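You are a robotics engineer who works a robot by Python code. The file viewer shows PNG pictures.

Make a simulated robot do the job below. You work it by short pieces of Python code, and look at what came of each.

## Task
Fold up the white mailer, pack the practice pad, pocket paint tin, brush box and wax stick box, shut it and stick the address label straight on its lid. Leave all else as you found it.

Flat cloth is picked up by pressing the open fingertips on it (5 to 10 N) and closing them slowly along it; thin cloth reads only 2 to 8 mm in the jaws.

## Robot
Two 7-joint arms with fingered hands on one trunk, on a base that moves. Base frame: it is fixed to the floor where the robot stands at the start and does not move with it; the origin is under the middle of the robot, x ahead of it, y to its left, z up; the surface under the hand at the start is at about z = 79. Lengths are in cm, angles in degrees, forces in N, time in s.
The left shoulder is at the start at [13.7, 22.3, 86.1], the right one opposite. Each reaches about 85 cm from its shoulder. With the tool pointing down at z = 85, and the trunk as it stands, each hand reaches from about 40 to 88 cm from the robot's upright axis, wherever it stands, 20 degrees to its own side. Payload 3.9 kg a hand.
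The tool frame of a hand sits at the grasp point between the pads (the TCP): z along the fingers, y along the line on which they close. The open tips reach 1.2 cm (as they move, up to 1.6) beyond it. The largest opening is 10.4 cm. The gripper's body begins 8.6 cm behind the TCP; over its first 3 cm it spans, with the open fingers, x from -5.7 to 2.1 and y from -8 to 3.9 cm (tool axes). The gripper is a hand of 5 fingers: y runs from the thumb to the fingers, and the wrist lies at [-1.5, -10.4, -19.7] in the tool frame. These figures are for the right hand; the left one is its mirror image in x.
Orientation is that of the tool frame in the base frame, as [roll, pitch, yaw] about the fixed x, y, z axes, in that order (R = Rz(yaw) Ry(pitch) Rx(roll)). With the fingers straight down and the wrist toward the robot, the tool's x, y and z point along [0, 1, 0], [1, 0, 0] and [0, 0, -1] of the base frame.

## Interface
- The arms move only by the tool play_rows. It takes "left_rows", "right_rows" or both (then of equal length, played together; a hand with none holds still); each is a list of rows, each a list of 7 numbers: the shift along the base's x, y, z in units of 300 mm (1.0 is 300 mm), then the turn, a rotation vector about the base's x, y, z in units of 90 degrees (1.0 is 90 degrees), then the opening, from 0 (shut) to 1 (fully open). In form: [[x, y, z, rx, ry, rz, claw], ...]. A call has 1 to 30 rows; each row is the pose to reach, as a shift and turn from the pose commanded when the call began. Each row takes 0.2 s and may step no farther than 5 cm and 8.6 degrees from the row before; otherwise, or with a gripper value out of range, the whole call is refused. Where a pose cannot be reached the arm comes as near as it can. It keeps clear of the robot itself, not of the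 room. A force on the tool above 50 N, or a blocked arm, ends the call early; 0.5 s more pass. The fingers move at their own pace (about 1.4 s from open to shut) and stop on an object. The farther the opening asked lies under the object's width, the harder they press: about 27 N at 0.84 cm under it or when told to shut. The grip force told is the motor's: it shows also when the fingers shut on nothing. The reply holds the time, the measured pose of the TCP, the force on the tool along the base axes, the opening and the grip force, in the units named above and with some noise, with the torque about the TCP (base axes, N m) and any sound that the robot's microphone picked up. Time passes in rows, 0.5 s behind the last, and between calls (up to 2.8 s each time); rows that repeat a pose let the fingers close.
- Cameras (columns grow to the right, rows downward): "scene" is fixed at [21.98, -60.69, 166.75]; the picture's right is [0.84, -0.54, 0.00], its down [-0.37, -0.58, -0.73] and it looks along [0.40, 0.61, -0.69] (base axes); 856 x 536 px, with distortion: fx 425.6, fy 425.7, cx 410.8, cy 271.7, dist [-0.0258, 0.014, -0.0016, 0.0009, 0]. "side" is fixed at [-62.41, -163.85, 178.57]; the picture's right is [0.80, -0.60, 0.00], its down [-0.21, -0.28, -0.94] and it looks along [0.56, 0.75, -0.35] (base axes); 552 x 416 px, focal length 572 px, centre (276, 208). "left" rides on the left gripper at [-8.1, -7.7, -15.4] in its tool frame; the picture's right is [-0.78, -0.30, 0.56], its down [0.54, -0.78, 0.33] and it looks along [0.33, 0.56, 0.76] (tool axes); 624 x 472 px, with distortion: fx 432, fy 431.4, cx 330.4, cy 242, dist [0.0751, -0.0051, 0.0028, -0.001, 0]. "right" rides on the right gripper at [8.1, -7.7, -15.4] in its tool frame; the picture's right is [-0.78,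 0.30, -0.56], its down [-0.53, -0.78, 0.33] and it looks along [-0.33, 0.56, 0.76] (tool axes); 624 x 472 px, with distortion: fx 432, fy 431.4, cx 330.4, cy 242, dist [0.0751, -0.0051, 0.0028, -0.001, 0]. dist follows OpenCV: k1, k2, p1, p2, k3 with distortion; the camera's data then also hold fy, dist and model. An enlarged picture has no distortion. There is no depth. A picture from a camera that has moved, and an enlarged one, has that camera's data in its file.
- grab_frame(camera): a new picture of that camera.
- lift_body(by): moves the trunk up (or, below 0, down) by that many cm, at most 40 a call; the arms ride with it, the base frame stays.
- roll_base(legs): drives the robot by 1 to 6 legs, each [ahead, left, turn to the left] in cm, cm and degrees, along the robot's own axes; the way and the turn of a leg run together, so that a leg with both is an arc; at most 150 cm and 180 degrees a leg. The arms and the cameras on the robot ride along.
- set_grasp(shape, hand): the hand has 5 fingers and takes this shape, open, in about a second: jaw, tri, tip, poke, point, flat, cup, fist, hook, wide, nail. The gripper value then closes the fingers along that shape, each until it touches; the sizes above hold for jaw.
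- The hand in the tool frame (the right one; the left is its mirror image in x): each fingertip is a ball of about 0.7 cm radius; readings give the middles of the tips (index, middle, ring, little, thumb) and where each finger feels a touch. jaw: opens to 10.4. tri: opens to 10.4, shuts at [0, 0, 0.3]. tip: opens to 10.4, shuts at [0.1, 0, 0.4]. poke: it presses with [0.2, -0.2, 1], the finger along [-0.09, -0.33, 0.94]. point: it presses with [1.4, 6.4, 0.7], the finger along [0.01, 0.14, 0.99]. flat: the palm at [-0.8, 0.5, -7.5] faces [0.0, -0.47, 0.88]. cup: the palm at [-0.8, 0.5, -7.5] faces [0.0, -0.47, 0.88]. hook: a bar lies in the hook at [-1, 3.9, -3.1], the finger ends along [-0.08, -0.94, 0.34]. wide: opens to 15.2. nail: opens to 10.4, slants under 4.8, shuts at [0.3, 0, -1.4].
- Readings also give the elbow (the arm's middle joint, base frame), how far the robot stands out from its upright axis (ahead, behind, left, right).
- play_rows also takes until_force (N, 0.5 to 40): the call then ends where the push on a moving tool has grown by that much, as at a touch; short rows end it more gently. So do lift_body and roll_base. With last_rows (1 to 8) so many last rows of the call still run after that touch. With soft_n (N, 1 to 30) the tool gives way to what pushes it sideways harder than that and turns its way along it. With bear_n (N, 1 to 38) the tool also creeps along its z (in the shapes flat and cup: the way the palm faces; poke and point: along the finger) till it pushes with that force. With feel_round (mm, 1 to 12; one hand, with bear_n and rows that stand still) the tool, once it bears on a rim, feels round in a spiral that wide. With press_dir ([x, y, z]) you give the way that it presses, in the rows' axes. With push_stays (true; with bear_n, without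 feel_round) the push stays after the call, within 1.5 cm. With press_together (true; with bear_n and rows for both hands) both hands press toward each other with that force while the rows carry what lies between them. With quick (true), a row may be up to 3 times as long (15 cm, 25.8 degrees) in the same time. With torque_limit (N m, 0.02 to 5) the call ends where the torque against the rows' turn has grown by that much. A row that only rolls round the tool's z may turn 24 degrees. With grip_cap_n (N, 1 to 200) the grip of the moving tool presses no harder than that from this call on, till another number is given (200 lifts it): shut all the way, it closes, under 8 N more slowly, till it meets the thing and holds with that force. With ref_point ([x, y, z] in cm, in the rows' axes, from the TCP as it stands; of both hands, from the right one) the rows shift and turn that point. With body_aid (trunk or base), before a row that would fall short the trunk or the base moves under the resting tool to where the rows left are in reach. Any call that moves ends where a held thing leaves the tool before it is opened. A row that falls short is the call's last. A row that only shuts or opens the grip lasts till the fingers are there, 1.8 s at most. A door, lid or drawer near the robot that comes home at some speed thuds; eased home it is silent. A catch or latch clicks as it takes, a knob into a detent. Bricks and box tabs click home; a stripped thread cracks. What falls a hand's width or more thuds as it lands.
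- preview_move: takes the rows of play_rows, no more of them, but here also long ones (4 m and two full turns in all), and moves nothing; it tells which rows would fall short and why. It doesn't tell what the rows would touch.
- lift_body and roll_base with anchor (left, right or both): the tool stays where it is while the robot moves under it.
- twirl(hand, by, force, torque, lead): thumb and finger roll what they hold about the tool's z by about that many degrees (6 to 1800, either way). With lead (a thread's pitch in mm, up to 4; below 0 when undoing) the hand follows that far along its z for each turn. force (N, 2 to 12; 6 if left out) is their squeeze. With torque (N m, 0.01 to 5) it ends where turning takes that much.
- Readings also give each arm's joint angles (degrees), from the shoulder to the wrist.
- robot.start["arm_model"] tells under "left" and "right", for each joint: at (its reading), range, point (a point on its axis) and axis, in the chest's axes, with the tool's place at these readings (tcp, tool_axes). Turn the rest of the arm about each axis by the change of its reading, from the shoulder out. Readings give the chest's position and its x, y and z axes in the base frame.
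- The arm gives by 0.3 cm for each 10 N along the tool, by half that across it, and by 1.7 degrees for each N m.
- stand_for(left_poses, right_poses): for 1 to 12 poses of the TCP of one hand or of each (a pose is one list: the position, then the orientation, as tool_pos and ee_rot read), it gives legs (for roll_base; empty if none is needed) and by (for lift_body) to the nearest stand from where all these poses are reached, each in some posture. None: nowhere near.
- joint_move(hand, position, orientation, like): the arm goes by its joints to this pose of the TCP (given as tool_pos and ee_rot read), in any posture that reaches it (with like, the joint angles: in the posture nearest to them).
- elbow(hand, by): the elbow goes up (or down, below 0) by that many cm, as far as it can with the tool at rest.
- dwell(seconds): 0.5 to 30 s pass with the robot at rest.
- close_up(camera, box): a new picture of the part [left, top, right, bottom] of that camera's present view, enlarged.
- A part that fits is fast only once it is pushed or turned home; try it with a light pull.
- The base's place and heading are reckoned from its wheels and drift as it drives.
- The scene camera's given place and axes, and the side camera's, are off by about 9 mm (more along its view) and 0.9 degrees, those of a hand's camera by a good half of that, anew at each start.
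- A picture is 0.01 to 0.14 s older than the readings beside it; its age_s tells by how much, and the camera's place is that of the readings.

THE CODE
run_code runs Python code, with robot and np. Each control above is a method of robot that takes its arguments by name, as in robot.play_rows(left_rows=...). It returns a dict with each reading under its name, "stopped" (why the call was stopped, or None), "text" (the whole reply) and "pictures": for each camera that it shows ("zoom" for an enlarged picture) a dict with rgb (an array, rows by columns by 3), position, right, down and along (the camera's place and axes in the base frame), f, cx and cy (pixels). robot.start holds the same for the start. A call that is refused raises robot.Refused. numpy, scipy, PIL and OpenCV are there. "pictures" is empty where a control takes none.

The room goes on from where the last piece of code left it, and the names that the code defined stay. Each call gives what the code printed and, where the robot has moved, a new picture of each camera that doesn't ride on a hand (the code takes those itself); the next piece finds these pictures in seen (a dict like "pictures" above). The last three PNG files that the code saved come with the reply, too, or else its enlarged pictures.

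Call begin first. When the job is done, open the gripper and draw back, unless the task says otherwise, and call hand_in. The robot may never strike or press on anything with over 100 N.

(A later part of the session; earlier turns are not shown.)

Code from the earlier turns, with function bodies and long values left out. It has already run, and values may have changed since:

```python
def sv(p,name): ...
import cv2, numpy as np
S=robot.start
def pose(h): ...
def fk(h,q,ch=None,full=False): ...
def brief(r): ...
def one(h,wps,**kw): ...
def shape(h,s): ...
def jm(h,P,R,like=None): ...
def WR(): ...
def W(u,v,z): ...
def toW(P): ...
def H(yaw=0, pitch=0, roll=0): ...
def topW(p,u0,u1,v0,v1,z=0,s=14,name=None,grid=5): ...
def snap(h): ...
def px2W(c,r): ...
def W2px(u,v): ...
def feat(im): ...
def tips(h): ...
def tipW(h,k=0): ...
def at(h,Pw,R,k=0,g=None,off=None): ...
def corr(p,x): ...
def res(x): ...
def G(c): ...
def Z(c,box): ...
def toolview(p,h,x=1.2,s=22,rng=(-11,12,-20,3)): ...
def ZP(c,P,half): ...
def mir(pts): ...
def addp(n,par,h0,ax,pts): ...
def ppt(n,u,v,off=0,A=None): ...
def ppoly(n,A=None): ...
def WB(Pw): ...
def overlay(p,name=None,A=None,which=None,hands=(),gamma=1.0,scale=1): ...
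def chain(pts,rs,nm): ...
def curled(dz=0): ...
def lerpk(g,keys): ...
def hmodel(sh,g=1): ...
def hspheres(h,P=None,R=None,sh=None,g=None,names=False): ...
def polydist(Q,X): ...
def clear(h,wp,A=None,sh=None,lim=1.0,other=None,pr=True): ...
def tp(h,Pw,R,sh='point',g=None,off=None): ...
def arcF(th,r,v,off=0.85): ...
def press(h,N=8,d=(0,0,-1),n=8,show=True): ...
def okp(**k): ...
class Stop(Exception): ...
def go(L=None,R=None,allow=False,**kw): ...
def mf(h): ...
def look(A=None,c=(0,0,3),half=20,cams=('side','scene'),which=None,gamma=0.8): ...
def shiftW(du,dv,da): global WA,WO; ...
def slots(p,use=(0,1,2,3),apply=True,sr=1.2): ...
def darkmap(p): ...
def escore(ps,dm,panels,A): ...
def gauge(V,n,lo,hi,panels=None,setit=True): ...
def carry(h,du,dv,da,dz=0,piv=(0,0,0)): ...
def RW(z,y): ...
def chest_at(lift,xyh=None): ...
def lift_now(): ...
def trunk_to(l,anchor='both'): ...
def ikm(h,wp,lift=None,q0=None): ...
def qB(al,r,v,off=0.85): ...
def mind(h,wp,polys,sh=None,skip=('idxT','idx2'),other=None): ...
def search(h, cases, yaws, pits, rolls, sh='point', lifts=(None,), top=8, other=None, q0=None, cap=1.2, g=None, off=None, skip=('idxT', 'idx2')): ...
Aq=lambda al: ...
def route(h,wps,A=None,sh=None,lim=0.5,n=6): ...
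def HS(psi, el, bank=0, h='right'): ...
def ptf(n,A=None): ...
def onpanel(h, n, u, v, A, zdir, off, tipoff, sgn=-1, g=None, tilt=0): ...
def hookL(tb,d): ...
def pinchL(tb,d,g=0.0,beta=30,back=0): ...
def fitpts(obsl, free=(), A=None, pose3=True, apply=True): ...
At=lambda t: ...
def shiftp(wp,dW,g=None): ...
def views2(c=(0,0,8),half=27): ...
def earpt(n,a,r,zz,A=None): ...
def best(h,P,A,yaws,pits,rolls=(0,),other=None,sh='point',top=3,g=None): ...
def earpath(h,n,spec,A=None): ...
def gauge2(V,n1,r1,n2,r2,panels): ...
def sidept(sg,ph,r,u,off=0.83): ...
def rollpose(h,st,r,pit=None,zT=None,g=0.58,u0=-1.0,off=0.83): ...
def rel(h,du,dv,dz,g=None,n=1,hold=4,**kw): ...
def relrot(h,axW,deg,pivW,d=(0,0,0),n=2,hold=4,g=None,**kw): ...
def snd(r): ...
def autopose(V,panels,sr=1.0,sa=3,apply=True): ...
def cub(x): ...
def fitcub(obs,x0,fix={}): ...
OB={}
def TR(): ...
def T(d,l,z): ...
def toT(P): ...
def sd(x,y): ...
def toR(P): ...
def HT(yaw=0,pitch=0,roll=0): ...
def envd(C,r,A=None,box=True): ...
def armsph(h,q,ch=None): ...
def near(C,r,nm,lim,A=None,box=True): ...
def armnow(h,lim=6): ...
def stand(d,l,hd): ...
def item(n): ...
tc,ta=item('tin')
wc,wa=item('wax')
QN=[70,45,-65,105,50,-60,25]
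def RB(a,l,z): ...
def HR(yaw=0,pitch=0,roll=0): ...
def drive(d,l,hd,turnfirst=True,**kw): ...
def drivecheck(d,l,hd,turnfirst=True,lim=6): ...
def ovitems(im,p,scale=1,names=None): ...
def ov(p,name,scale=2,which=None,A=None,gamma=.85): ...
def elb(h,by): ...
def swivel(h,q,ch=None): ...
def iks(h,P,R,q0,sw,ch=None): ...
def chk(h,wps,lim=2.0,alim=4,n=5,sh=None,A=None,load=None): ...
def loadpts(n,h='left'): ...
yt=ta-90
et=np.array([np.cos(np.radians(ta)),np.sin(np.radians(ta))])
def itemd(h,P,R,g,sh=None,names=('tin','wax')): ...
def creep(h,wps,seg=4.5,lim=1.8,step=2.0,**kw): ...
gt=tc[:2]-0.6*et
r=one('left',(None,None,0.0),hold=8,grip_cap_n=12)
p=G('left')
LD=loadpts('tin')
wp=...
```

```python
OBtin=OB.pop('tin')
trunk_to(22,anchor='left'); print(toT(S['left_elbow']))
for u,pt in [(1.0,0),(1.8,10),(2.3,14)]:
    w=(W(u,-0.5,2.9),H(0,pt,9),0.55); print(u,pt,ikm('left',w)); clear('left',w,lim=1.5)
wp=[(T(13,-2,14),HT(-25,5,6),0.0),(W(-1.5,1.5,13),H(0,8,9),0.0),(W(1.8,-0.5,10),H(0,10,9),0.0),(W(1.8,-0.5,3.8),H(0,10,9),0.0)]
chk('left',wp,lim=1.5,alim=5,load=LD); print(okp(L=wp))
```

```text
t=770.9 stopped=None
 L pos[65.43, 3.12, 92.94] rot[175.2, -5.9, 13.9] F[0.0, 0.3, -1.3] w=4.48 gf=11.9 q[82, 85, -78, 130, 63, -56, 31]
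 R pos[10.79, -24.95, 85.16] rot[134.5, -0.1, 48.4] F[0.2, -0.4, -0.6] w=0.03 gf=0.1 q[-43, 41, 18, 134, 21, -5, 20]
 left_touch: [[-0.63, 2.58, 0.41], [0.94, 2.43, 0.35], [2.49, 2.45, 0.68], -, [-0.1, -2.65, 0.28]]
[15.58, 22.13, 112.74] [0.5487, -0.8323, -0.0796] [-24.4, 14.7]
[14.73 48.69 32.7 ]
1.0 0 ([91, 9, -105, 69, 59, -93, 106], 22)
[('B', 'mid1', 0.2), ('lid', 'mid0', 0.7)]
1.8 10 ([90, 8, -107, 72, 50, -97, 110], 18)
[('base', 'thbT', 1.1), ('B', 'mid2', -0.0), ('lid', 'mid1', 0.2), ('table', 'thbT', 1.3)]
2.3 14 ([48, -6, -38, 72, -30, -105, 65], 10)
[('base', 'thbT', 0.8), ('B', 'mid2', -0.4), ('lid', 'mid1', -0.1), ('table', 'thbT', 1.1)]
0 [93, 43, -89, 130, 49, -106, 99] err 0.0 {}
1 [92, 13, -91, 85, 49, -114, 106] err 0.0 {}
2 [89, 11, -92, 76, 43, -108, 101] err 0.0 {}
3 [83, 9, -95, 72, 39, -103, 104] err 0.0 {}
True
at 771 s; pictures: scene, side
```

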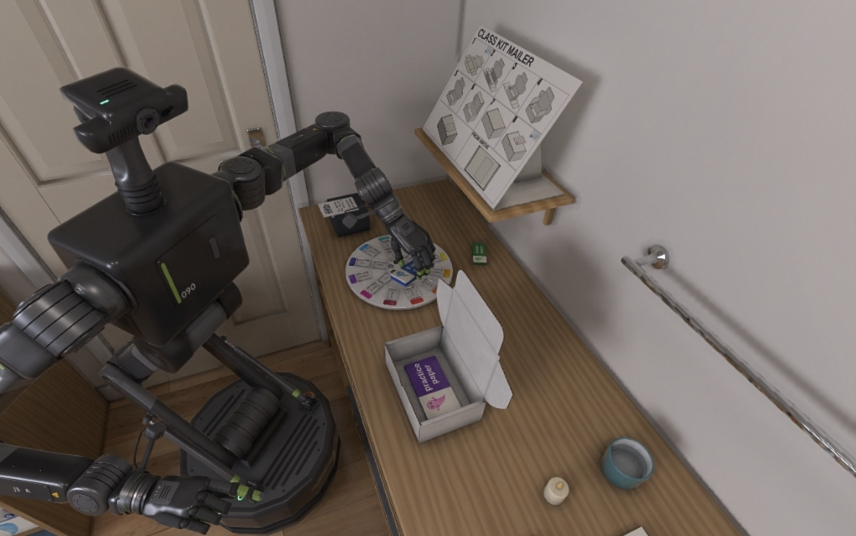

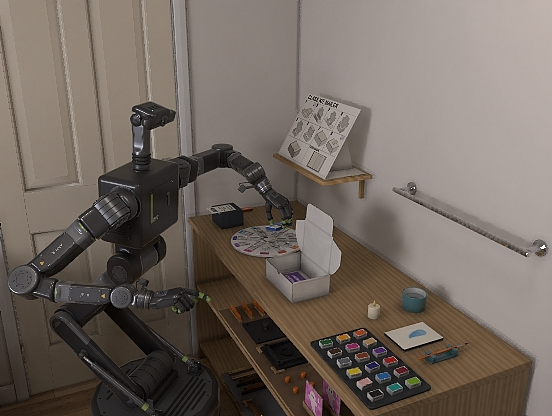

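```python
wp=[(T(13,-2,14),HT(-25,3,6),0.0),(W(-1.5,1.5,13),H(0,2,9),0.0),(W(0.6,-0.5,10),H(0,2,9),0.0),(W(0.6,-0.5,3.9),H(0,2,9),0.0)]
go(L=wp,step=2,astep=5,hold=2,show=False)
r=rel('left',0,0,-1.6,n=10,hold=0,until_force=2.0); brief(r); print(toW(pose('left')[0]))
r=rel('left',0,0,-0.2,n=2,hold=1,until_force=3.0); print(r['left_force'])
one('left',(None,None,0.57),hold=5,show=False); print(toW(tips('left')),S['left_width'],S.get('left_touch'))
go(L=[(W(0.5,-0.5,5.5),H(0,2,9),0.57)],step=1.0,hold=2,show=False)
p=G('left'); overlay(p,'a.png',scale=1.5); sv(ZP('scene',W(0,0,4),17),'b.png')
```

```text
t=779.3 stopped=stopped in row 9 (left hand): the force on the tool changed by as much as was asked; the commanded pose now lies on the row's line, as far along as the tool got
 L pos[55.59, -21.3, 81.85] rot[178.0, -9.4, 78.5] F[-0.2, 0.2, 1.3] w=4.5 gf=12.7 q[92, 9, -108, 72, 59, -94, 109]
 R pos[10.84, -25.21, 85.17] rot[134.5, -0.3, 48.5] F[-0.1, 0.1, 0.0] w=0.03 gf=0.1 q[-43, 41, 18, 134, 21, -5, 20]
 left_touch: [[-0.63, 2.58, 0.46], [0.93, 2.49, 0.4], [2.61, 2.41, 0.59], -, [-0.02, -2.68, 0.28]] | left joints allow a turn about the tool's z of: [160.0, -50.0] | stopped in row 9 (left hand): the force on the tool changed by as much as was asked; the commanded pose now lies on the row's line, as far along as the tool got
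[ 0.51 -0.42  2.8 ]
[0.0, -0.8, 1.9]
[[ 4.2  -0.97  2.13]
 [ 4.27  0.75  2.34]
 [ 4.2   2.25  3.05]
 [ 4.4   3.6   4.44]
 [-3.29 -0.24  2.03]] 5.95 None
at 784 s; pictures: scene, side, a.png, b.png
```

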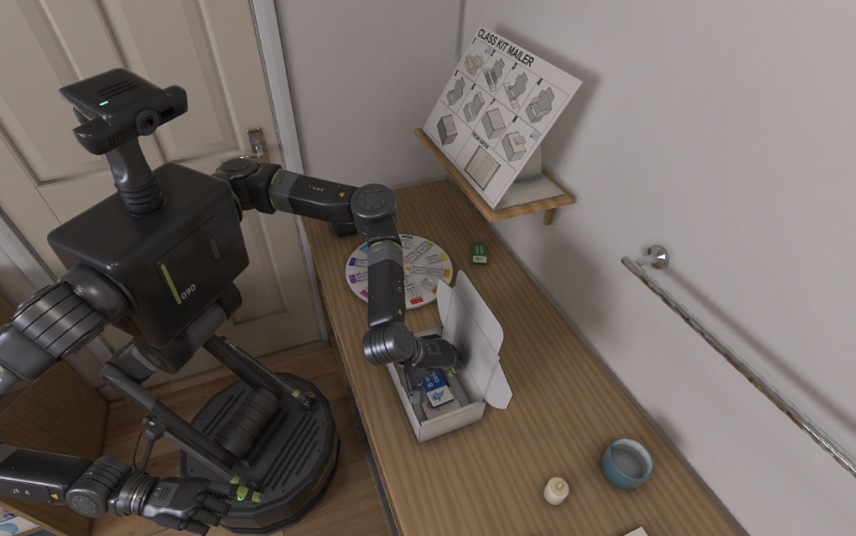

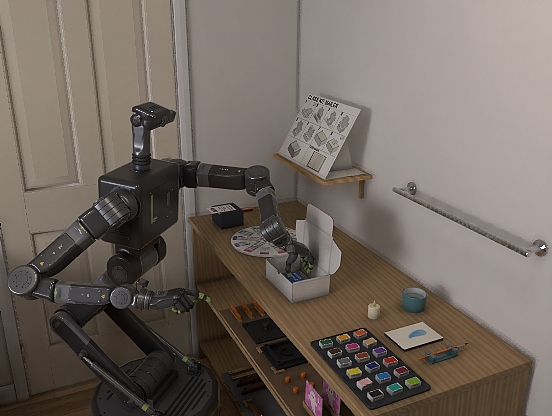

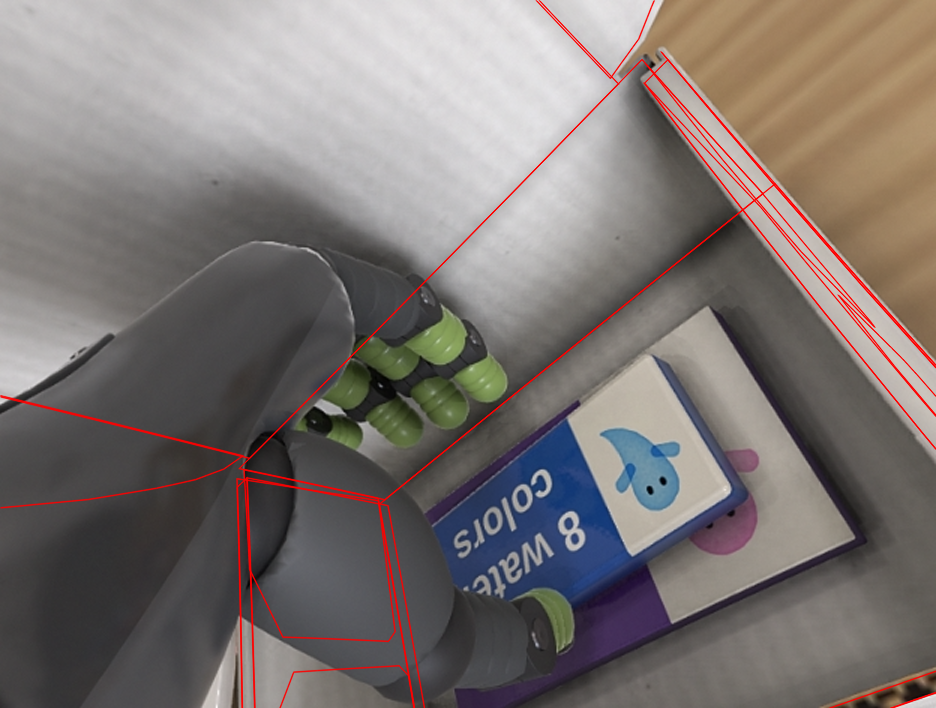

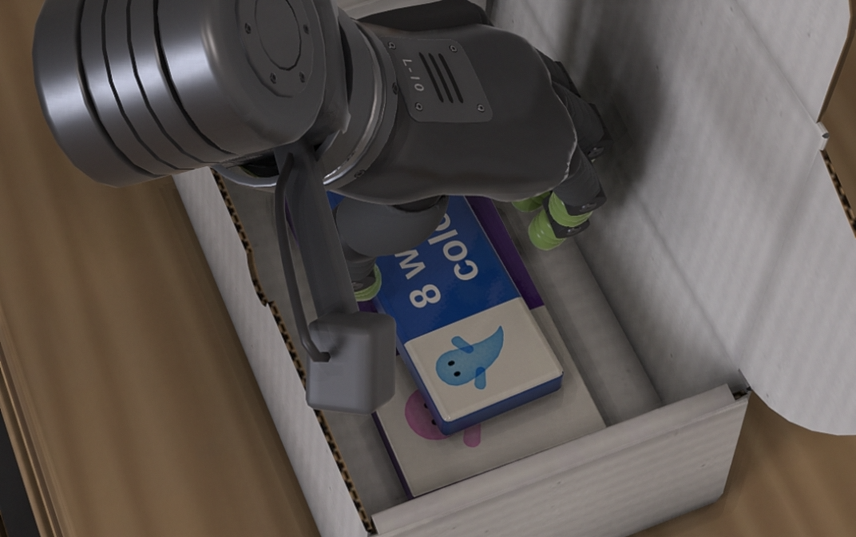

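```python
R1=H(0,14,3)
wp=[(W(-0.2,-0.3,5.6),R1,0.42),(W(-0.2,-0.3,3.35),R1,0.42)]
for w in wp+[(W(1.8,-0.3,3.35),R1,0.25)]: clear('left',w,lim=1.0); print(ikm('left',w))
go(L=wp[:1],step=1,hold=3,show=False); print(toW(tips('left')))
```

```text
[]
([95, 9, -110, 83, 50, -99, 121], 16)
[('F', 'thb0', 0.5)]
([90, 9, -108, 81, 46, -99, 121], 16)
[]
([89, 11, -106, 79, 43, -98, 117], 17)
[[ 2.78 -0.96  5.96]
 [ 2.85  0.72  6.04]
 [ 2.8   2.32  6.56]
 [ 2.67  3.78  7.84]
 [-2.9  -0.23  4.85]]
at 785 s; pictures: scene, side
```

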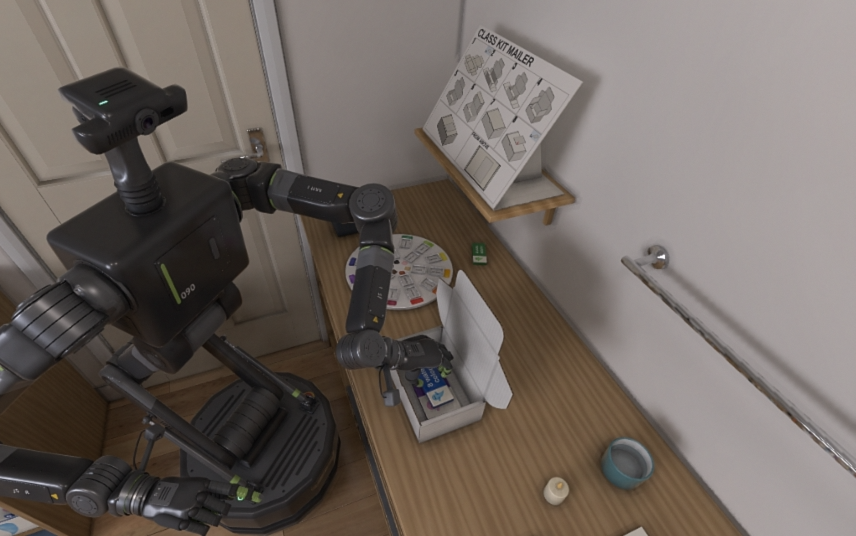

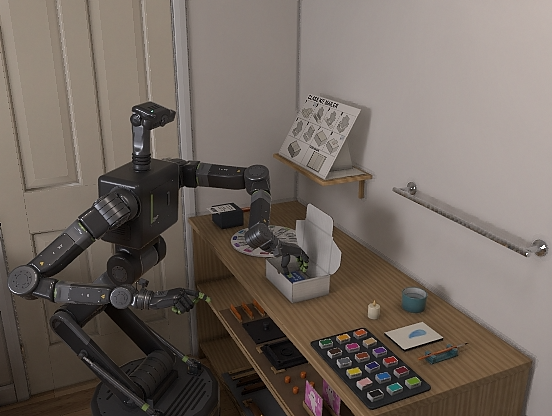

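```python
R1=H(0,16,3)
go(L=[(W(-0.25,-0.2,3.2),R1,0.42)],step=0.6,hold=1,until_force=2.5); print(toW(tips('left')))
go(L=[(W(1.9,-0.2,3.2),R1,0.33)],step=0.3,hold=2,until_force=3); print(toW(tips('left')))
go(L=[(W(1.2,-0.2,3.6),R1,0.4),(W(0,0,11),H(0,8,3),0.4),(W(-1,0,15),H(-8,0,5),0.6)],step=1.5,hold=2,show=False)
p=G('left'); overlay(p,'a.png',scale=1.5); sv(ZP('scene',W(0,0,4),17),'b.png')
```

```text
t=787.3 stopped=stopped in row 6 (left hand): the force on the tool changed by as much as was asked; the commanded pose now lies on the row's line, as far along as the tool got
 L pos[54.71, -21.05, 82.32] rot[164.3, -2.9, 78.5] F[0.0, 0.5, 2.5] w=4.3 gf=0.1 q[92, 8, -113, 82, 48, -98, 124]
 R pos[10.81, -25.17, 85.18] rot[134.6, -0.2, 48.4] F[-0.4, -0.1, -0.1] w=0.03 gf=0.0 q[-43, 41, 18, 134, 21, -5, 20]
 left_touch: [-, -, -, -, [-0.43, -3.29, 1.2]] | left joints allow a turn about the tool's z of: [100.0, -80.0] | stopped in row 6 (left hand): the force on the tool changed by as much as was asked; the commanded pose now lies on the row's line, as far along as the tool got
[[ 2.49 -0.94  3.63]
 [ 2.57  0.75  3.71]
 [ 2.51  2.34  4.22]
 [ 2.35  3.8   5.5 ]
 [-3.11 -0.3   2.2 ]]
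t=788.4 stopped=stopped in row 3 (left hand): the force on the tool changed by as much as was asked; the commanded pose now lies on the row's line, as far along as the tool got
 L pos[55.19, -21.04, 82.23] rot[164.1, -3.0, 78.4] F[0.0, -0.2, 0.1] w=3.31 gf=10.6 q[92, 8, -113, 82, 47, -98, 124]
 R pos[10.82, -25.2, 85.18] rot[134.4, -0.4, 48.6] F[-0.5, -1.2, 0.1] w=0.03 gf=0.2 q[-43, 41, 18, 134, 21, -5, 20]
 left joints allow a turn about the tool's z of: [100.0, -80.0] | stopped in row 3 (left hand): the force on the tool changed by as much as was asked; the commanded pose now lies on the row's line, as far along as the tool got
[[ 2.09 -0.91  3.36]
 [ 2.41  0.84  3.57]
 [ 2.76  2.33  4.06]
 [ 2.59  3.97  5.33]
 [-1.26 -0.36  2.81]]
at 791 s; pictures: scene, side, a.png, b.png
```

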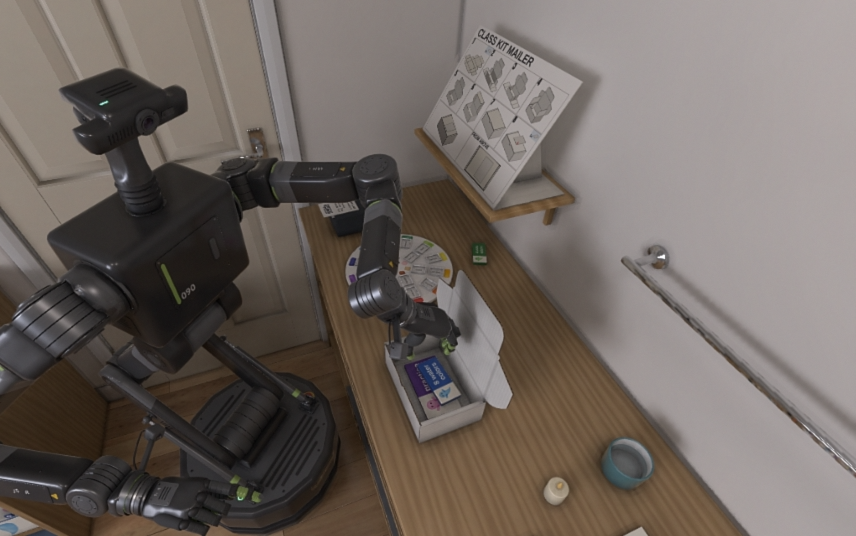

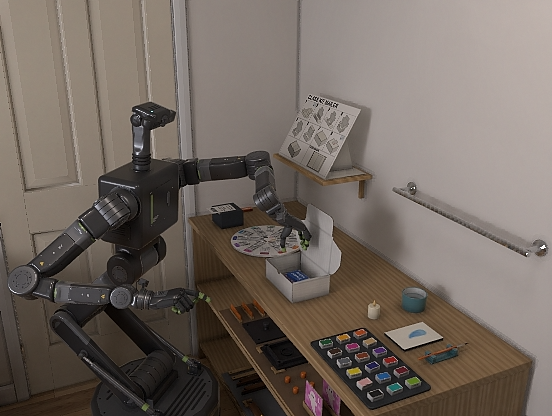

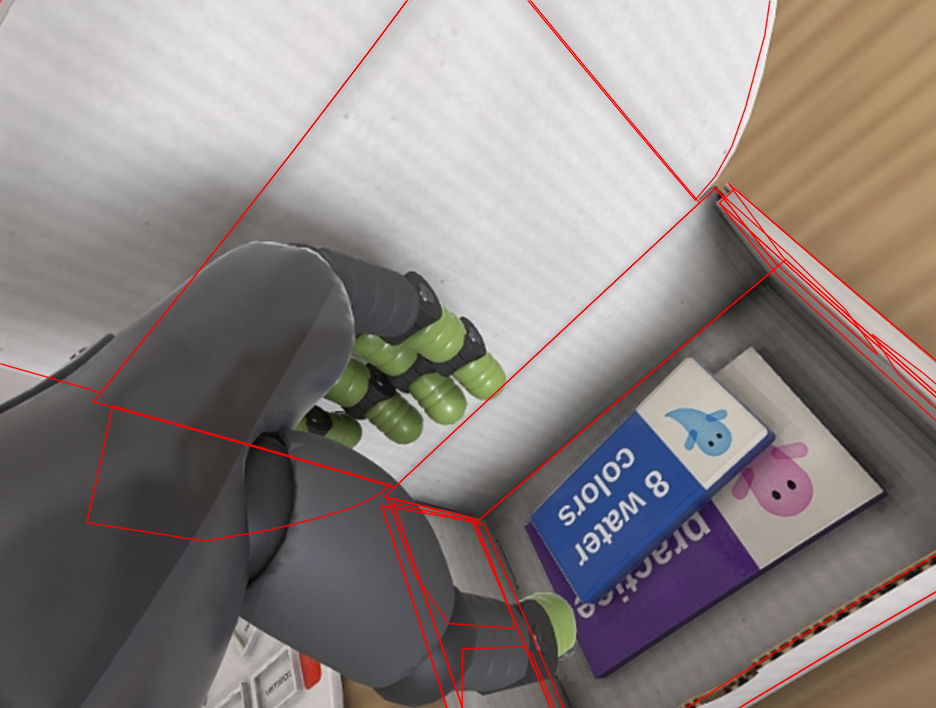

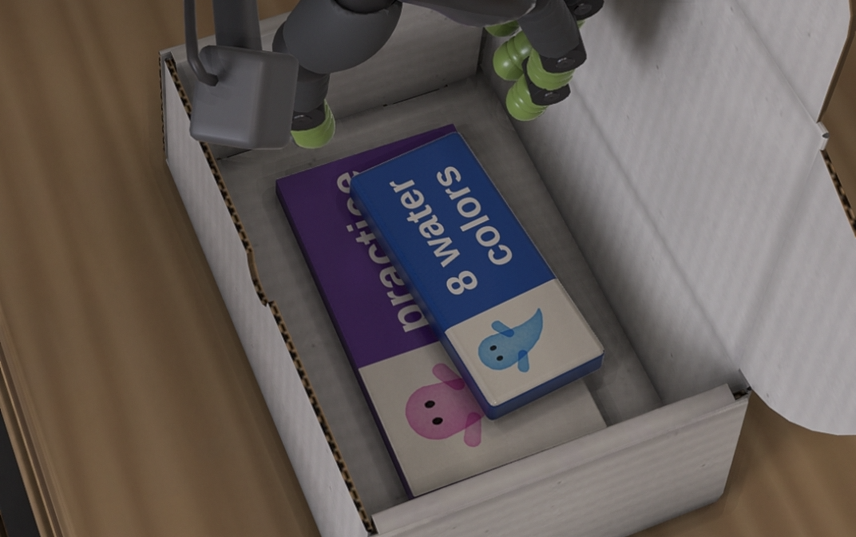

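```python
def tpT(h,Pt,R,sh='point',g=None,off=None): return tp(h,toW(T(*Pt)),R,sh,g,off)
PS={'view':((T(14,46,18),HT(55,5),1.0),'point'),'drag0':(tpT('left',(30,60.2,2.0),HT(62,16)),'point'),'drag1':(tpT('left',(37,48,2.0),HT(50,16)),'point'),'grasp':((T(33,52,1.3),HT(42,0,3),0.5),'jaw'),'box':((W(-2,0,3),H(0,-5,3),0.4),'jaw'),'wax':((T(wc[0],wc[1],1.3),HT(wa-90,3,3),0.6),'jaw')}
for n,(w,sh) in PS.items(): print(n,near(*hspheres('left',w[0],w[1],sh,w[2] or 1,True),3))
for st,lf in [((-31,5,-15),20),((-31,5,-15),12),((-31,0,-10),14),((-30,5,-25),16)]:
    ch=chest_at(lf,stand(*st)); print(st,lf,'shoulder',toT(fk('left',QN,ch,True)[2][1]).round(0))
    for n,(w,sh) in PS.items():
        out=[]
        for sw in (50,70,90):
            q,e=iks('left',w[0],w[1],np.array(QN,float),sw,ch)
            if e<0.3: o=near(*armsph('left',q,ch),20); k=min(o,key=lambda a:a[2]); out.append((sw,k[0],k[2]))
        print('   ',n,q.round().astype(int).tolist(),out)
```

```text
view []
drag0 [('table', 'idxT', 1.3), ('lwall', 'idxT', 2.4), ('disp', 'litT', -0.8)]
drag1 [('table', 'idxT', 1.3), ('disp', 'palm0', 1.5)]
grasp [('table', 'idxT', 0.2)]
box [('table', 'idxT', 1.7), ('F', 'thb1', 0.2)]
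wax [('table', 'thbT', 0.1)]
(-31, 5, -15) 20 shoulder [-21.  25.  31.]
    view [69, 101, -54, 131, 58, -101, 97] [(50, 'handle', -3.3), (70, 'handle', -2.4), (90, 'lwall', -0.4)]
    drag0 [20, 76, -28, 97, 21, -83, 100] [(50, 'label', 2.0), (70, 'handle', 2.4), (90, 'handle', -1.4)]
    drag1 [58, 68, -67, 95, 22, -83, 100] [(50, 'label', 2.8), (70, 'label', 4.7), (90, 'handle', 2.4)]
    grasp [62, 74, -64, 79, 46, -68, 69] [(50, 'label', 4.8), (70, 'handle', 2.3), (90, 'handle', 0.7)]
    box [89, -4, -96, 79, 53, -92, 100] [(50, 'palette', 8.8), (70, 'F', 11.2), (90, 'F', 11.9)]
    wax [85, 30, -87, 34, 91, -40, -10] [(50, 'shelf', 4.7), (70, 'shelf', 4.7), (90, 'shelf', 4.4)]
(-31, 5, -15) 12 shoulder [-18.  25.  22.]
    view [61, 110, -26, 129, 74, -103, 90] [(50, 'handle', -3.4), (70, 'handle', -3.4), (90, 'handle', 0.6)]
    drag0 [87, 92, -86, 108, 34, -86, 101] [(50, 'handle', -2.6), (70, 'handle', -2.6), (90, 'handle', -2.6)]
    drag1 [77, 78, -71, 107, 30, -90, 96] [(50, 'table', -1.2), (70, 'label', 1.1), (90, 'handle', 1.1)]
    grasp [90, 83, -79, 89, 54, -76, 67] [(50, 'label', 0.4), (70, 'handle', 3.1), (90, 'handle', -0.7)]
    box [104, -3, -89, 88, 60, -102, 101] [(50, 'palette', 7.2), (70, 'palette', 7.9), (90, 'F', 11.7)]
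    wax [100, 42, -89, 56, 83, -49, 5] [(50, 'disp', 3.9), (70, 'shelf', 4.7), (90, 'shelf', 4.7)]
(-31, 0, -10) 14 shoulder [-21.  21.  25.]
    view [55, 105, -28, 123, 67, -97, 85] [(50, 'handle', 0.4), (70, 'handle', 0.2), (90, 'handle', 3.4)]
    drag0 [37, 81, -35, 97, 28, -81, 92] [(50, 'label', 0.8), (70, 'label', 3.1), (90, 'handle', 1.7)]
    drag1 [75, 72, -74, 97, 28, -82, 93] [(50, 'table', 2.4), (70, 'label', 3.4), (90, 'handle', 4.6)]
    grasp [88, 74, -80, 76, 54, -68, 60] [(50, 'label', 2.9), (70, 'handle', 6.0), (90, 'handle', 4.1)]
    box [99, -1, -91, 92, 58, -98, 100] [(50, 'palette', 6.1), (70, 'palette', 8.9), (90, 'F', 11.9)]
    wax [96, 33, -89, 40, 93, -46, -12] [(50, 'shelf', 4.7), (70, 'shelf', 4.7), (90, 'shelf', 4.7)]
(-30, 5, -25) 16 shoulder [-16.  23.  27.]
    view [83, 124, -58, 136, 67, -98, 90] [(50, 'handle', -2.0), (70, 'handle', -2.0), (90, 'lwall', 2.3)]
    drag0 [114, 108, -121, 109, 26, -82, 102] [(50, 'handle', -0.7), (70, 'handle', -0.4), (90, 'handle', -1.3)]
    drag1 [77, 91, -88, 110, 30, -82, 109] [(50, 'handle', 2.1), (70, 'handle', 2.1), (90, 'handle', 2.4)]
    grasp [99, 97, -101, 92, 53, -67, 72] [(50, 'handle', 0.1), (70, 'handle', 0.1), (90, 'handle', 0.4)]
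    box [96, 8, -93, 95, 58, -101, 108] [(50, 'palette', 8.7), (70, 'palette', 9.6), (90, 'wL', 10.4)]
    wax [88, 58, -84, 65, 77, -45, 9] [(50, 'disp', 3.7), (70, 'shelf', 4.7), (90, 'shelf', 4.6)]
at 791 s; pictures: none, as the robot has not moved
```

```python
PS={'view':(tpT('left',(27,55,12),HT(65,12,8)),'point'),'drag0':(tpT('left',(30,60.2,2.0),HT(68,16,10)),'point'),'drag1':(tpT('left',(37,48,2.0),HT(58,16,10)),'point'),'grasp':((T(33,52,1.3),HT(42,0,3),0.5),'jaw'),'box':((W(-1.8,0,3),H(0,-5,3),0.4),'jaw'),'wax':((T(wc[0],wc[1],1.3),HT(wa-90,3,3),0.6),'jaw')}
for n,(w,sh) in PS.items(): print(n,near(*hspheres('left',w[0],w[1],sh,w[2] or 1,True),4))
for st,lf in [((-30,-5,-5),18),((-30,-8,0),14),((-30,-3,-5),22)]:
    ch=chest_at(lf,stand(*st)); print(st,lf,'shoulder',toT(fk('left',QN,ch,True)[2][1]).round(0))
    for n,(w,sh) in PS.items():
        out=[]
        for sw in (50,70,90):
            q,e=iks('left',w[0],w[1],np.array(QN,float),sw,ch)
            if e<0.3: o=near(*armsph('left',q,ch),20); k=min(o,key=lambda a:a[2]); out.append((sw,k[0],k[2]))
        print('   ',n,q.round().astype(int).tolist(),out)
```

```text
view []
drag0 [('table', 'idxT', 1.3), ('lwall', 'idxT', 2.4), ('disp', 'lit2', -0.3)]
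drag1 [('table', 'idxT', 1.3), ('palette', 'thb1', 2.8)]
grasp [('table', 'idxT', 0.2)]
box [('table', 'idxT', 1.7), ('F', 'thb1', 0.4), ('B', 'mid1', 2.9), ('lid', 'mid1', 3.3)]
wax [('table', 'thbT', 0.1)]
(-30, -5, -5) 18 shoulder [-23.  17.  29.]
    view [93, 76, -87, 95, 40, -94, 84] [(50, 'label', 10.0), (70, 'handle', 7.7), (90, 'handle', 6.9)]
    drag0 [68, 67, -70, 76, 27, -82, 85] [(50, 'disp', 3.3), (70, 'disp', 4.7), (90, 'disp', 4.7)]
    drag1 [77, 56, -81, 77, 27, -85, 87] [(50, 'table', 6.0), (70, 'disp', 7.5), (90, 'disp', 9.8)]
    grasp [80, 64, -77, 60, 54, -60, 52] [(50, 'label', 6.3), (70, 'label', 8.6), (90, 'disp', 9.1)]
    box [93, 2, -95, 96, 53, -94, 99] [(50, 'table', 6.2), (70, 'F', 10.4), (90, 'F', 11.8)]
    wax [87, 15, -55, 7, 79, -49, -40] []
(-30, -8, 0) 14 shoulder [-24.  14.  25.]
    view [109, 71, -95, 90, 43, -92, 78] [(50, 'label', 9.5), (70, 'handle', 9.8), (90, 'handle', 9.0)]
    drag0 [83, 64, -79, 73, 30, -81, 80] [(50, 'disp', 2.9), (70, 'disp', 4.3), (90, 'disp', 4.7)]
    drag1 [88, 54, -85, 76, 30, -84, 82] [(50, 'table', 4.0), (70, 'disp', 7.3), (90, 'disp', 9.5)]
    grasp [94, 58, -86, 54, 61, -60, 45] [(50, 'label', 5.9), (70, 'label', 7.8), (90, 'disp', 9.1)]
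    box [99, 1, -91, 101, 57, -96, 97] [(50, 'palette', 5.5), (70, 'palette', 8.6), (90, 'F', 11.8)]
    wax [94, 13, -55, 7, 78, -53, -41] []
(-30, -3, -5) 22 shoulder [-25.  19.  33.]
    view [79, 72, -80, 93, 36, -93, 88] [(50, 'handle', 11.1), (70, 'handle', 6.8), (90, 'handle', 6.6)]
    drag0 [62, 61, -71, 71, 24, -81, 89] [(50, 'disp', 4.3), (70, 'disp', 4.7), (90, 'disp', 4.7)]
    drag1 [71, 50, -81, 70, 25, -82, 90] [(50, 'disp', 8.1), (70, 'disp', 8.8), (90, 'palette', 9.8)]
    grasp [73, 59, -77, 56, 52, -57, 55] [(50, 'label', 7.9), (70, 'disp', 9.1), (90, 'disp', 9.1)]
    box [86, -2, -98, 87, 50, -89, 98] [(50, 'table', 9.4), (70, 'F', 11.5), (90, 'F', 11.8)]
    wax [80, 12, -33, 7, 58, -44, -40] []
at 791 s; pictures: none, as the robot has not moved
```

```python
pl=(RB(43,18,111),HR(-10,25),0.6); pr=(RB(36,-33,99),HR(15,45),1.0)
wl=[(W(-5,6,22),H(-25,10,0),0.6),pl]
chk('left',wl,lim=4); print(okp(L=wl,R=[pr,pr]))
go(L=wl,R=[pr,pr],show=True); print(toT(S['left_elbow']))
w=drivecheck(-30.3,-4,-5,turnfirst=False,lim=9)
```

```text
0 [111, 30, -96, 117, 58, -98, 104] err 0.0 {}
1 [144, 63, -114, 140, 60, -64, 77] err 0.0 {}
PREVIEW: right hand would fall short: row 5, 6, 7, 8, 9, 10, 11 (row 5: joint 4 at its end (1 is at the shoulder); short by 1.9 cm and 0.0 degrees; the last pose is in reach with the trunk moved by 5.0 cm; with body_aid the robot looks for a place from which the rows are in reach)
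left 
False
PREVIEW: right hand would fall short: row 5, 6, 7, 8, 9, 10, 11 (row 5: joint 4 at its end (1 is at the shoulder); short by 1.9 cm and 0.0 degrees; the last pose is in reach with the trunk moved by 5.0 cm; with body_aid the robot looks for a place from which the rows are in reach)
left 
Traceback (most recent call last):
  File "code141", line 4, in <module>
    go(L=wl,R=[pr,pr],show=True); print(toT(S['left_elbow']))
    ~~^^^^^^^^^^^^^^^^^^^^^^^^^^
  File "code23", line 10, in go
    if not okp(L=L,R=R): raise Stop('not in reach')
                         ^^^^^^^^^^^^^^^^^^^^^^^^^^
Stop: not in reach
at 791 s; pictures: scene, side
```

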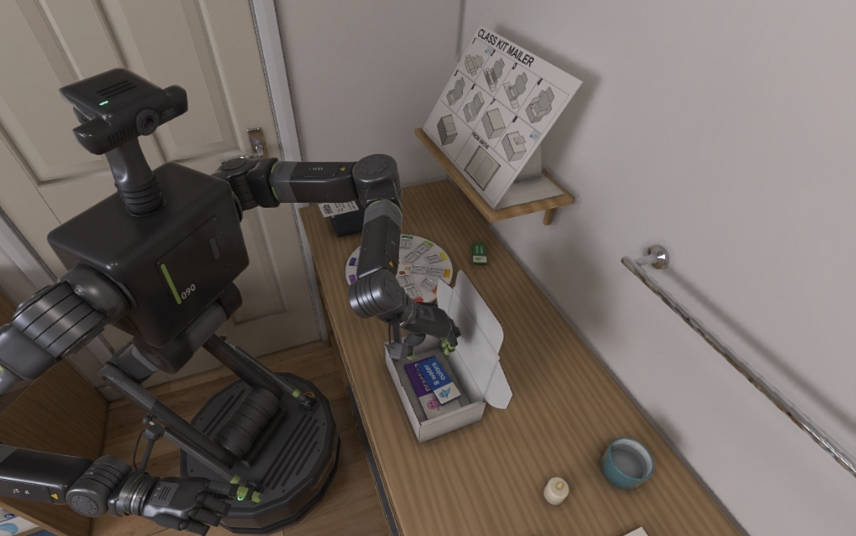

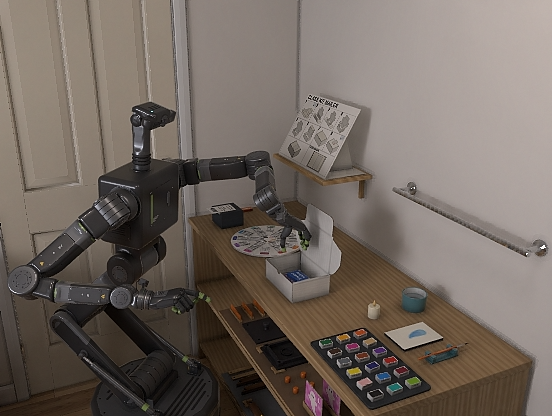

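```python
pl=(RB(46,18,112),HR(-10,25),0.6); pr=(RB(42,-36,99),HR(15,40),1.0)
wl=[(W(-5,6,22),H(-25,10,0),0.6),pl]
go(L=wl,R=[pr,pr],show=True); print(toT(S['left_elbow']))
w=drivecheck(-30.3,-4,-5,turnfirst=False,lim=9)
```

```text
t=794.0 stopped=None
 L pos[56.05, -7.07, 111.83] rot[154.6, -0.1, 23.5] F[1.0, -0.6, 0.4] w=6.14 gf=0.0 q[122, 62, -90, 134, 59, -71, 70]
 R pos[8.55, -33.29, 99.09] rot[140.1, -0.1, 48.4] F[0.3, 0.6, -0.3] w=0.03 gf=0.0 q[-54, 65, 56, 134, 56, -20, 22]
 left joints allow a turn about the tool's z of: [230.0, -130.0] | right joints allow a turn about the tool's z of: [30.0, 0.0]
[18.57 37.93 40.99]
drive near: {'tuck': ('lringT', 6.3)}
at 794 s; pictures: scene, side
```

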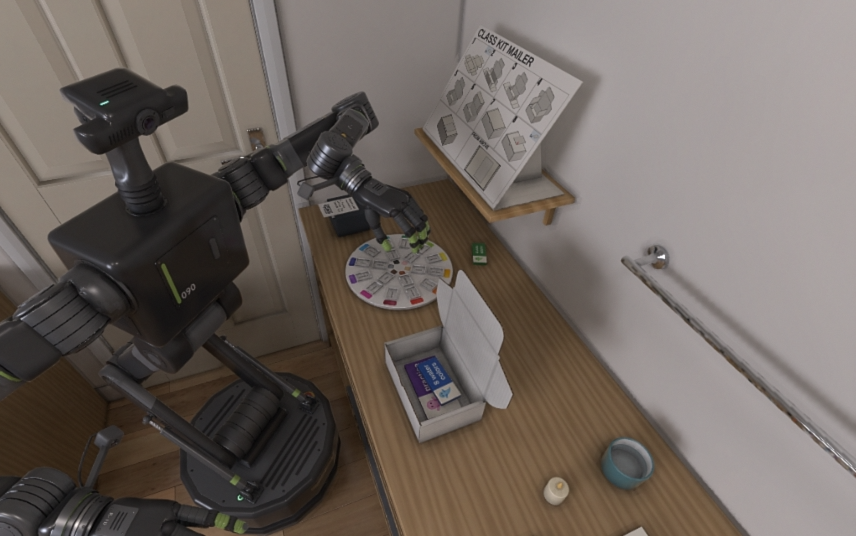

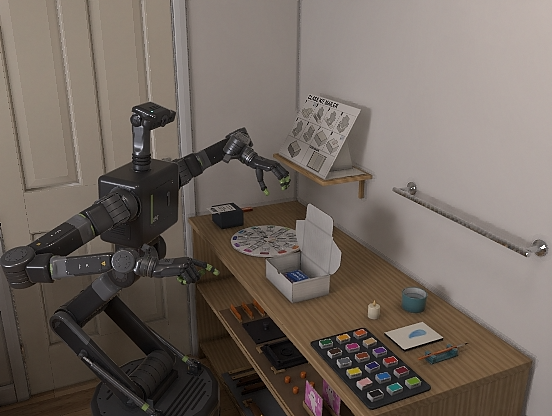

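```python
print(toT(S['right_elbow']))
drive(-30.3,-4,-5,turnfirst=False)
shape('left','point'); print(toT(pose('left')[0]),toT(S['left_elbow']))
p=G('left'); ov(p,'a.png',scale=1.5)
wp=[tpT('left',(24,32,24),HT(20,15,5)),tpT('left',(27,53,15),HT(62,12,8))]
chk('left',wp,lim=4,alim=7); print(okp(L=wp))
```

```text
[-72.17 -16.42  26.04]
t=797.4 stopped=None
 L pos[61.16, 6.91, 111.83] rot[154.7, 0.0, 64.6] F[0.1, -0.6, 0.2] w=6.14 gf=0.1 q[122, 62, -90, 134, 59, -71, 70]
 R pos[42.76, -44.16, 99.18] rot[140.1, -0.2, 89.6] F[-0.2, 0.8, -0.7] w=0.03 gf=0.1 q[-54, 66, 56, 134, 56, -20, 22]
[12.38, 1.68, -15.5] T [-29.72  -3.93] -4.300000000000001 [51.4, 39.8, 56.6, 60.0]
[17.09 10.66 32.79] [-7.89 45.09 40.79]
0 [125, 80, -111, 130, 49, -82, 73] err 0.0 {}
1 [88, 71, -86, 95, 39, -94, 85] err 0.0 {}
True
at 799 s; pictures: scene, side, a.png
```

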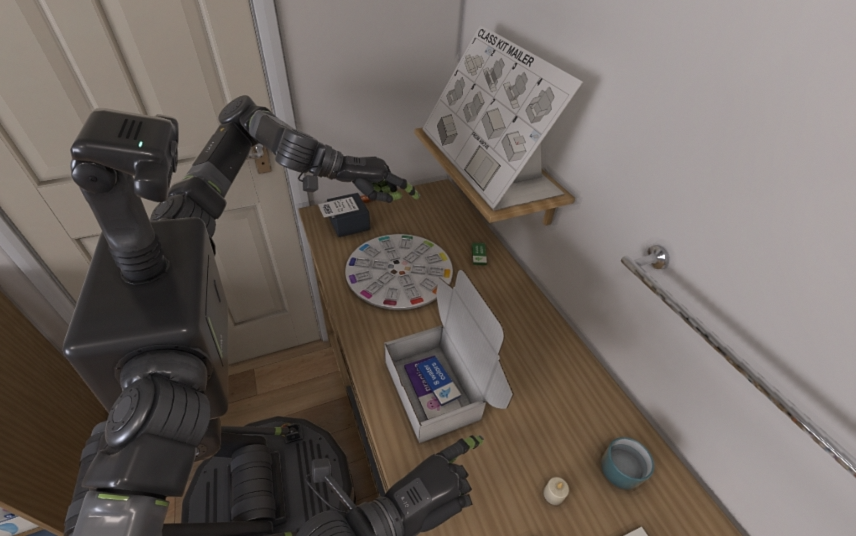

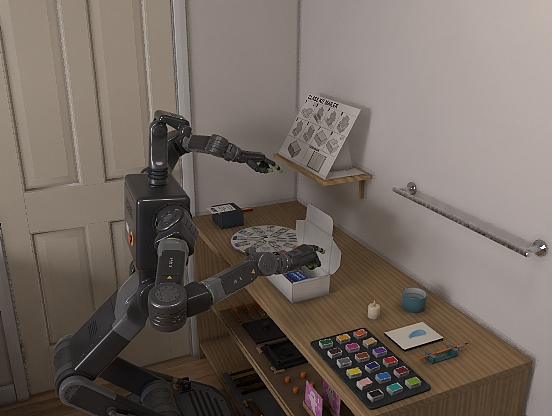

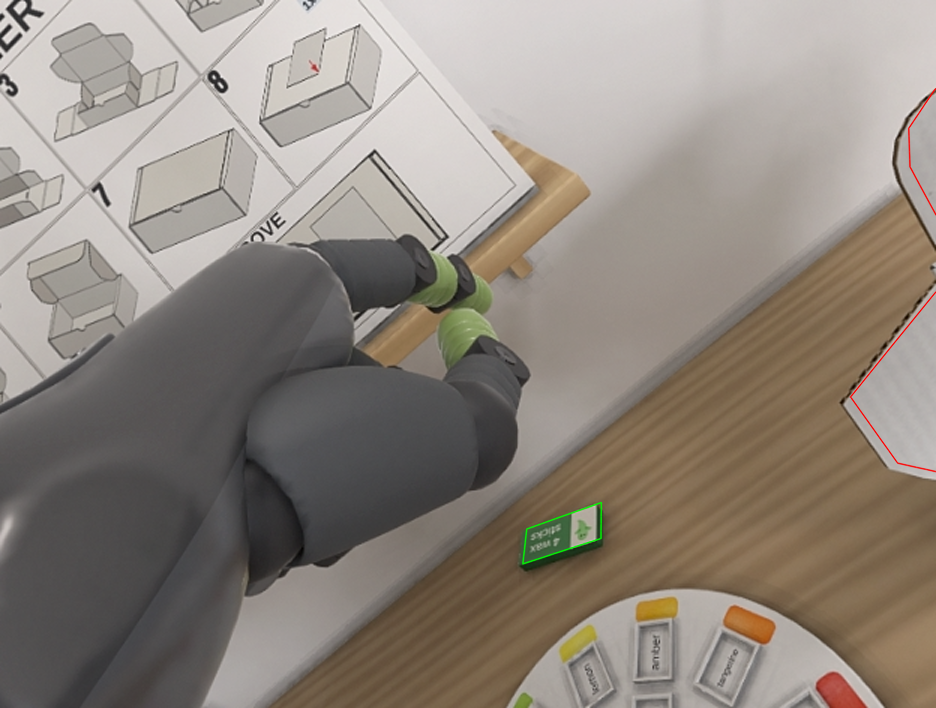

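```python
creep('left',wp,seg=8,lim=3,step=3)
p=G('left'); pB=p; ov(p,'a.png',scale=2)
```

```text
[17.5 17.4 29.5] elbow [-11.  48.  39.] [119  69 -92 135  56 -77  71] [] [-0.4, -0.4, -0.6]
[17.5 24.6 25.9] elbow [-14.  49.  37.] [115  76 -94 134  52 -82  71] [] [0.0, 1.5, -0.5]
[17.8 31.4 22.3] elbow [-16.  50.  36.] [111  80 -96 130  47 -84  72] [] [-0.6, -0.3, -0.1]
[19.4 37.  19.8] elbow [-15.  49.  35.] [106  79 -98 122  43 -88  78] [] [-0.6, 0.8, -0.3]
[21.1 42.6 16.8] elbow [-13.  49.  35.] [102  76 -99 110  41 -90  84] [] [1.0, 0.7, 0.3]
[22.9 48.4 13.8] elbow [-11.  48.  35.] [  99   71 -101   95   42  -91   89] [] [0.4, 0.6, 0.5]
at 807 s; pictures: scene, side, a.png
```

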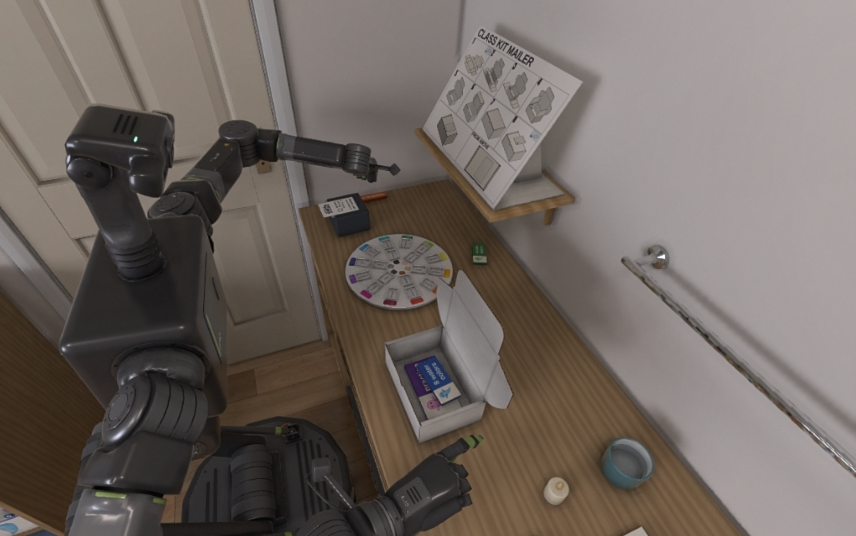

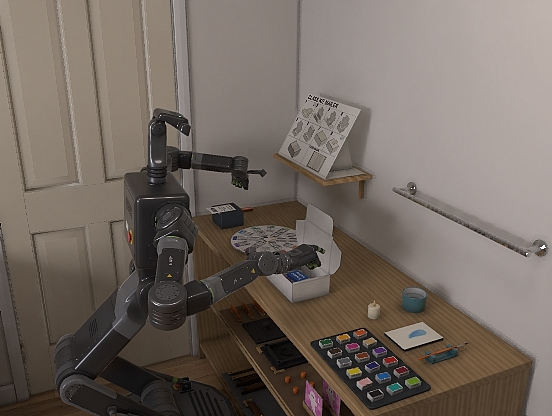

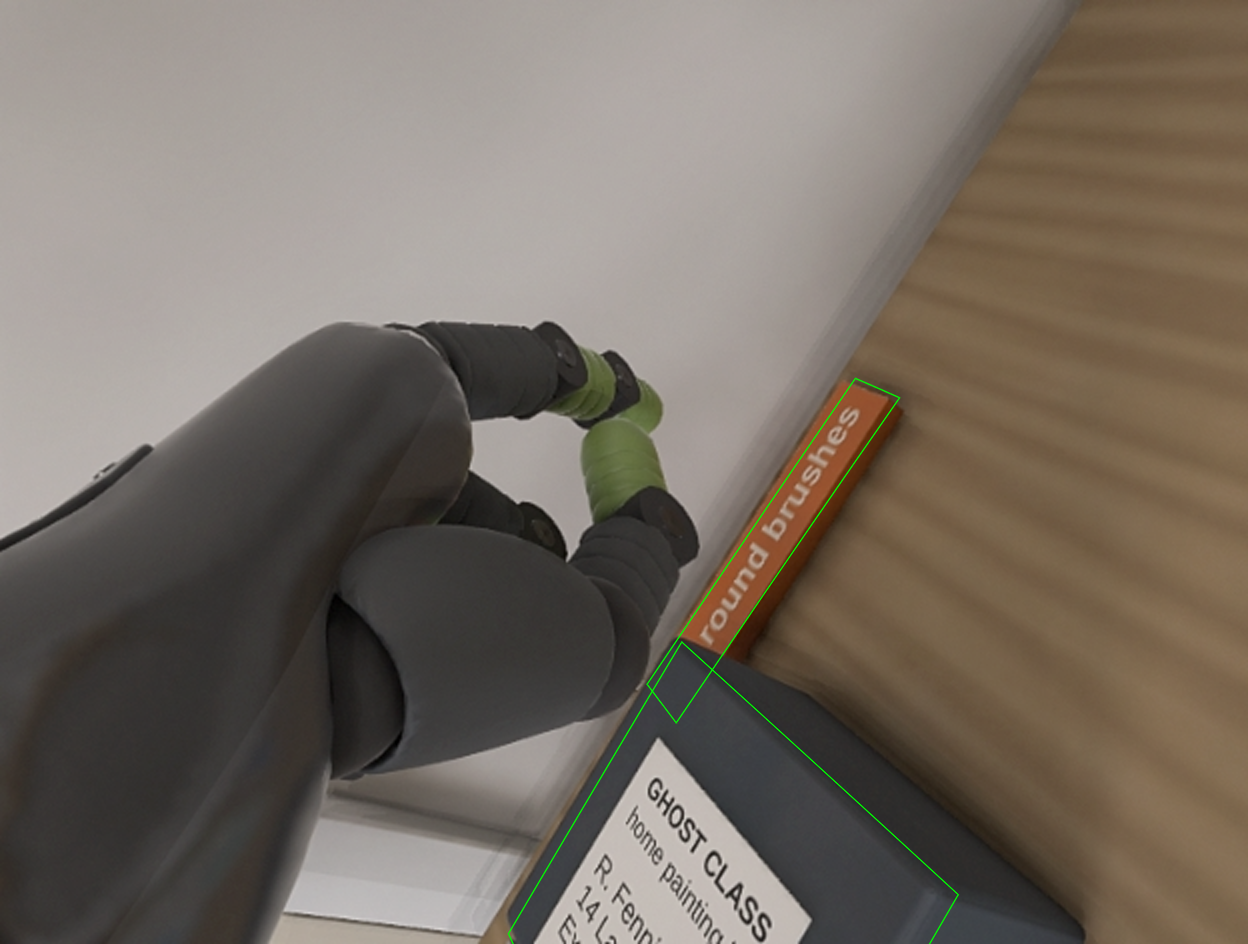

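```python
w=[tpT('left',(24,56,19),HT(66,-2,-6))]
chk('left',w,lim=4,alim=7)
creep('left',w,seg=6,lim=3,step=3)
p=G('left'); pB2=p; ov(p,'a.png',scale=2); print(toT(p['position']))
```

```text
0 [142, 79, -136, 94, 64, -80, 87] err 0.0 {}
[21.5 49.5 16.4] elbow [-14.  49.  35.] [102  77 -96  96  50 -89  86] [] [-0.4, 0.1, -0.2]
[20.2 50.9 19.1] elbow [-16.  50.  35.] [104  82 -92  94  58 -87  83] [] [0.2, 0.3, 0.2]
[23.3  41.61 35.67]
at 809 s; pictures: scene, side, a.png
```

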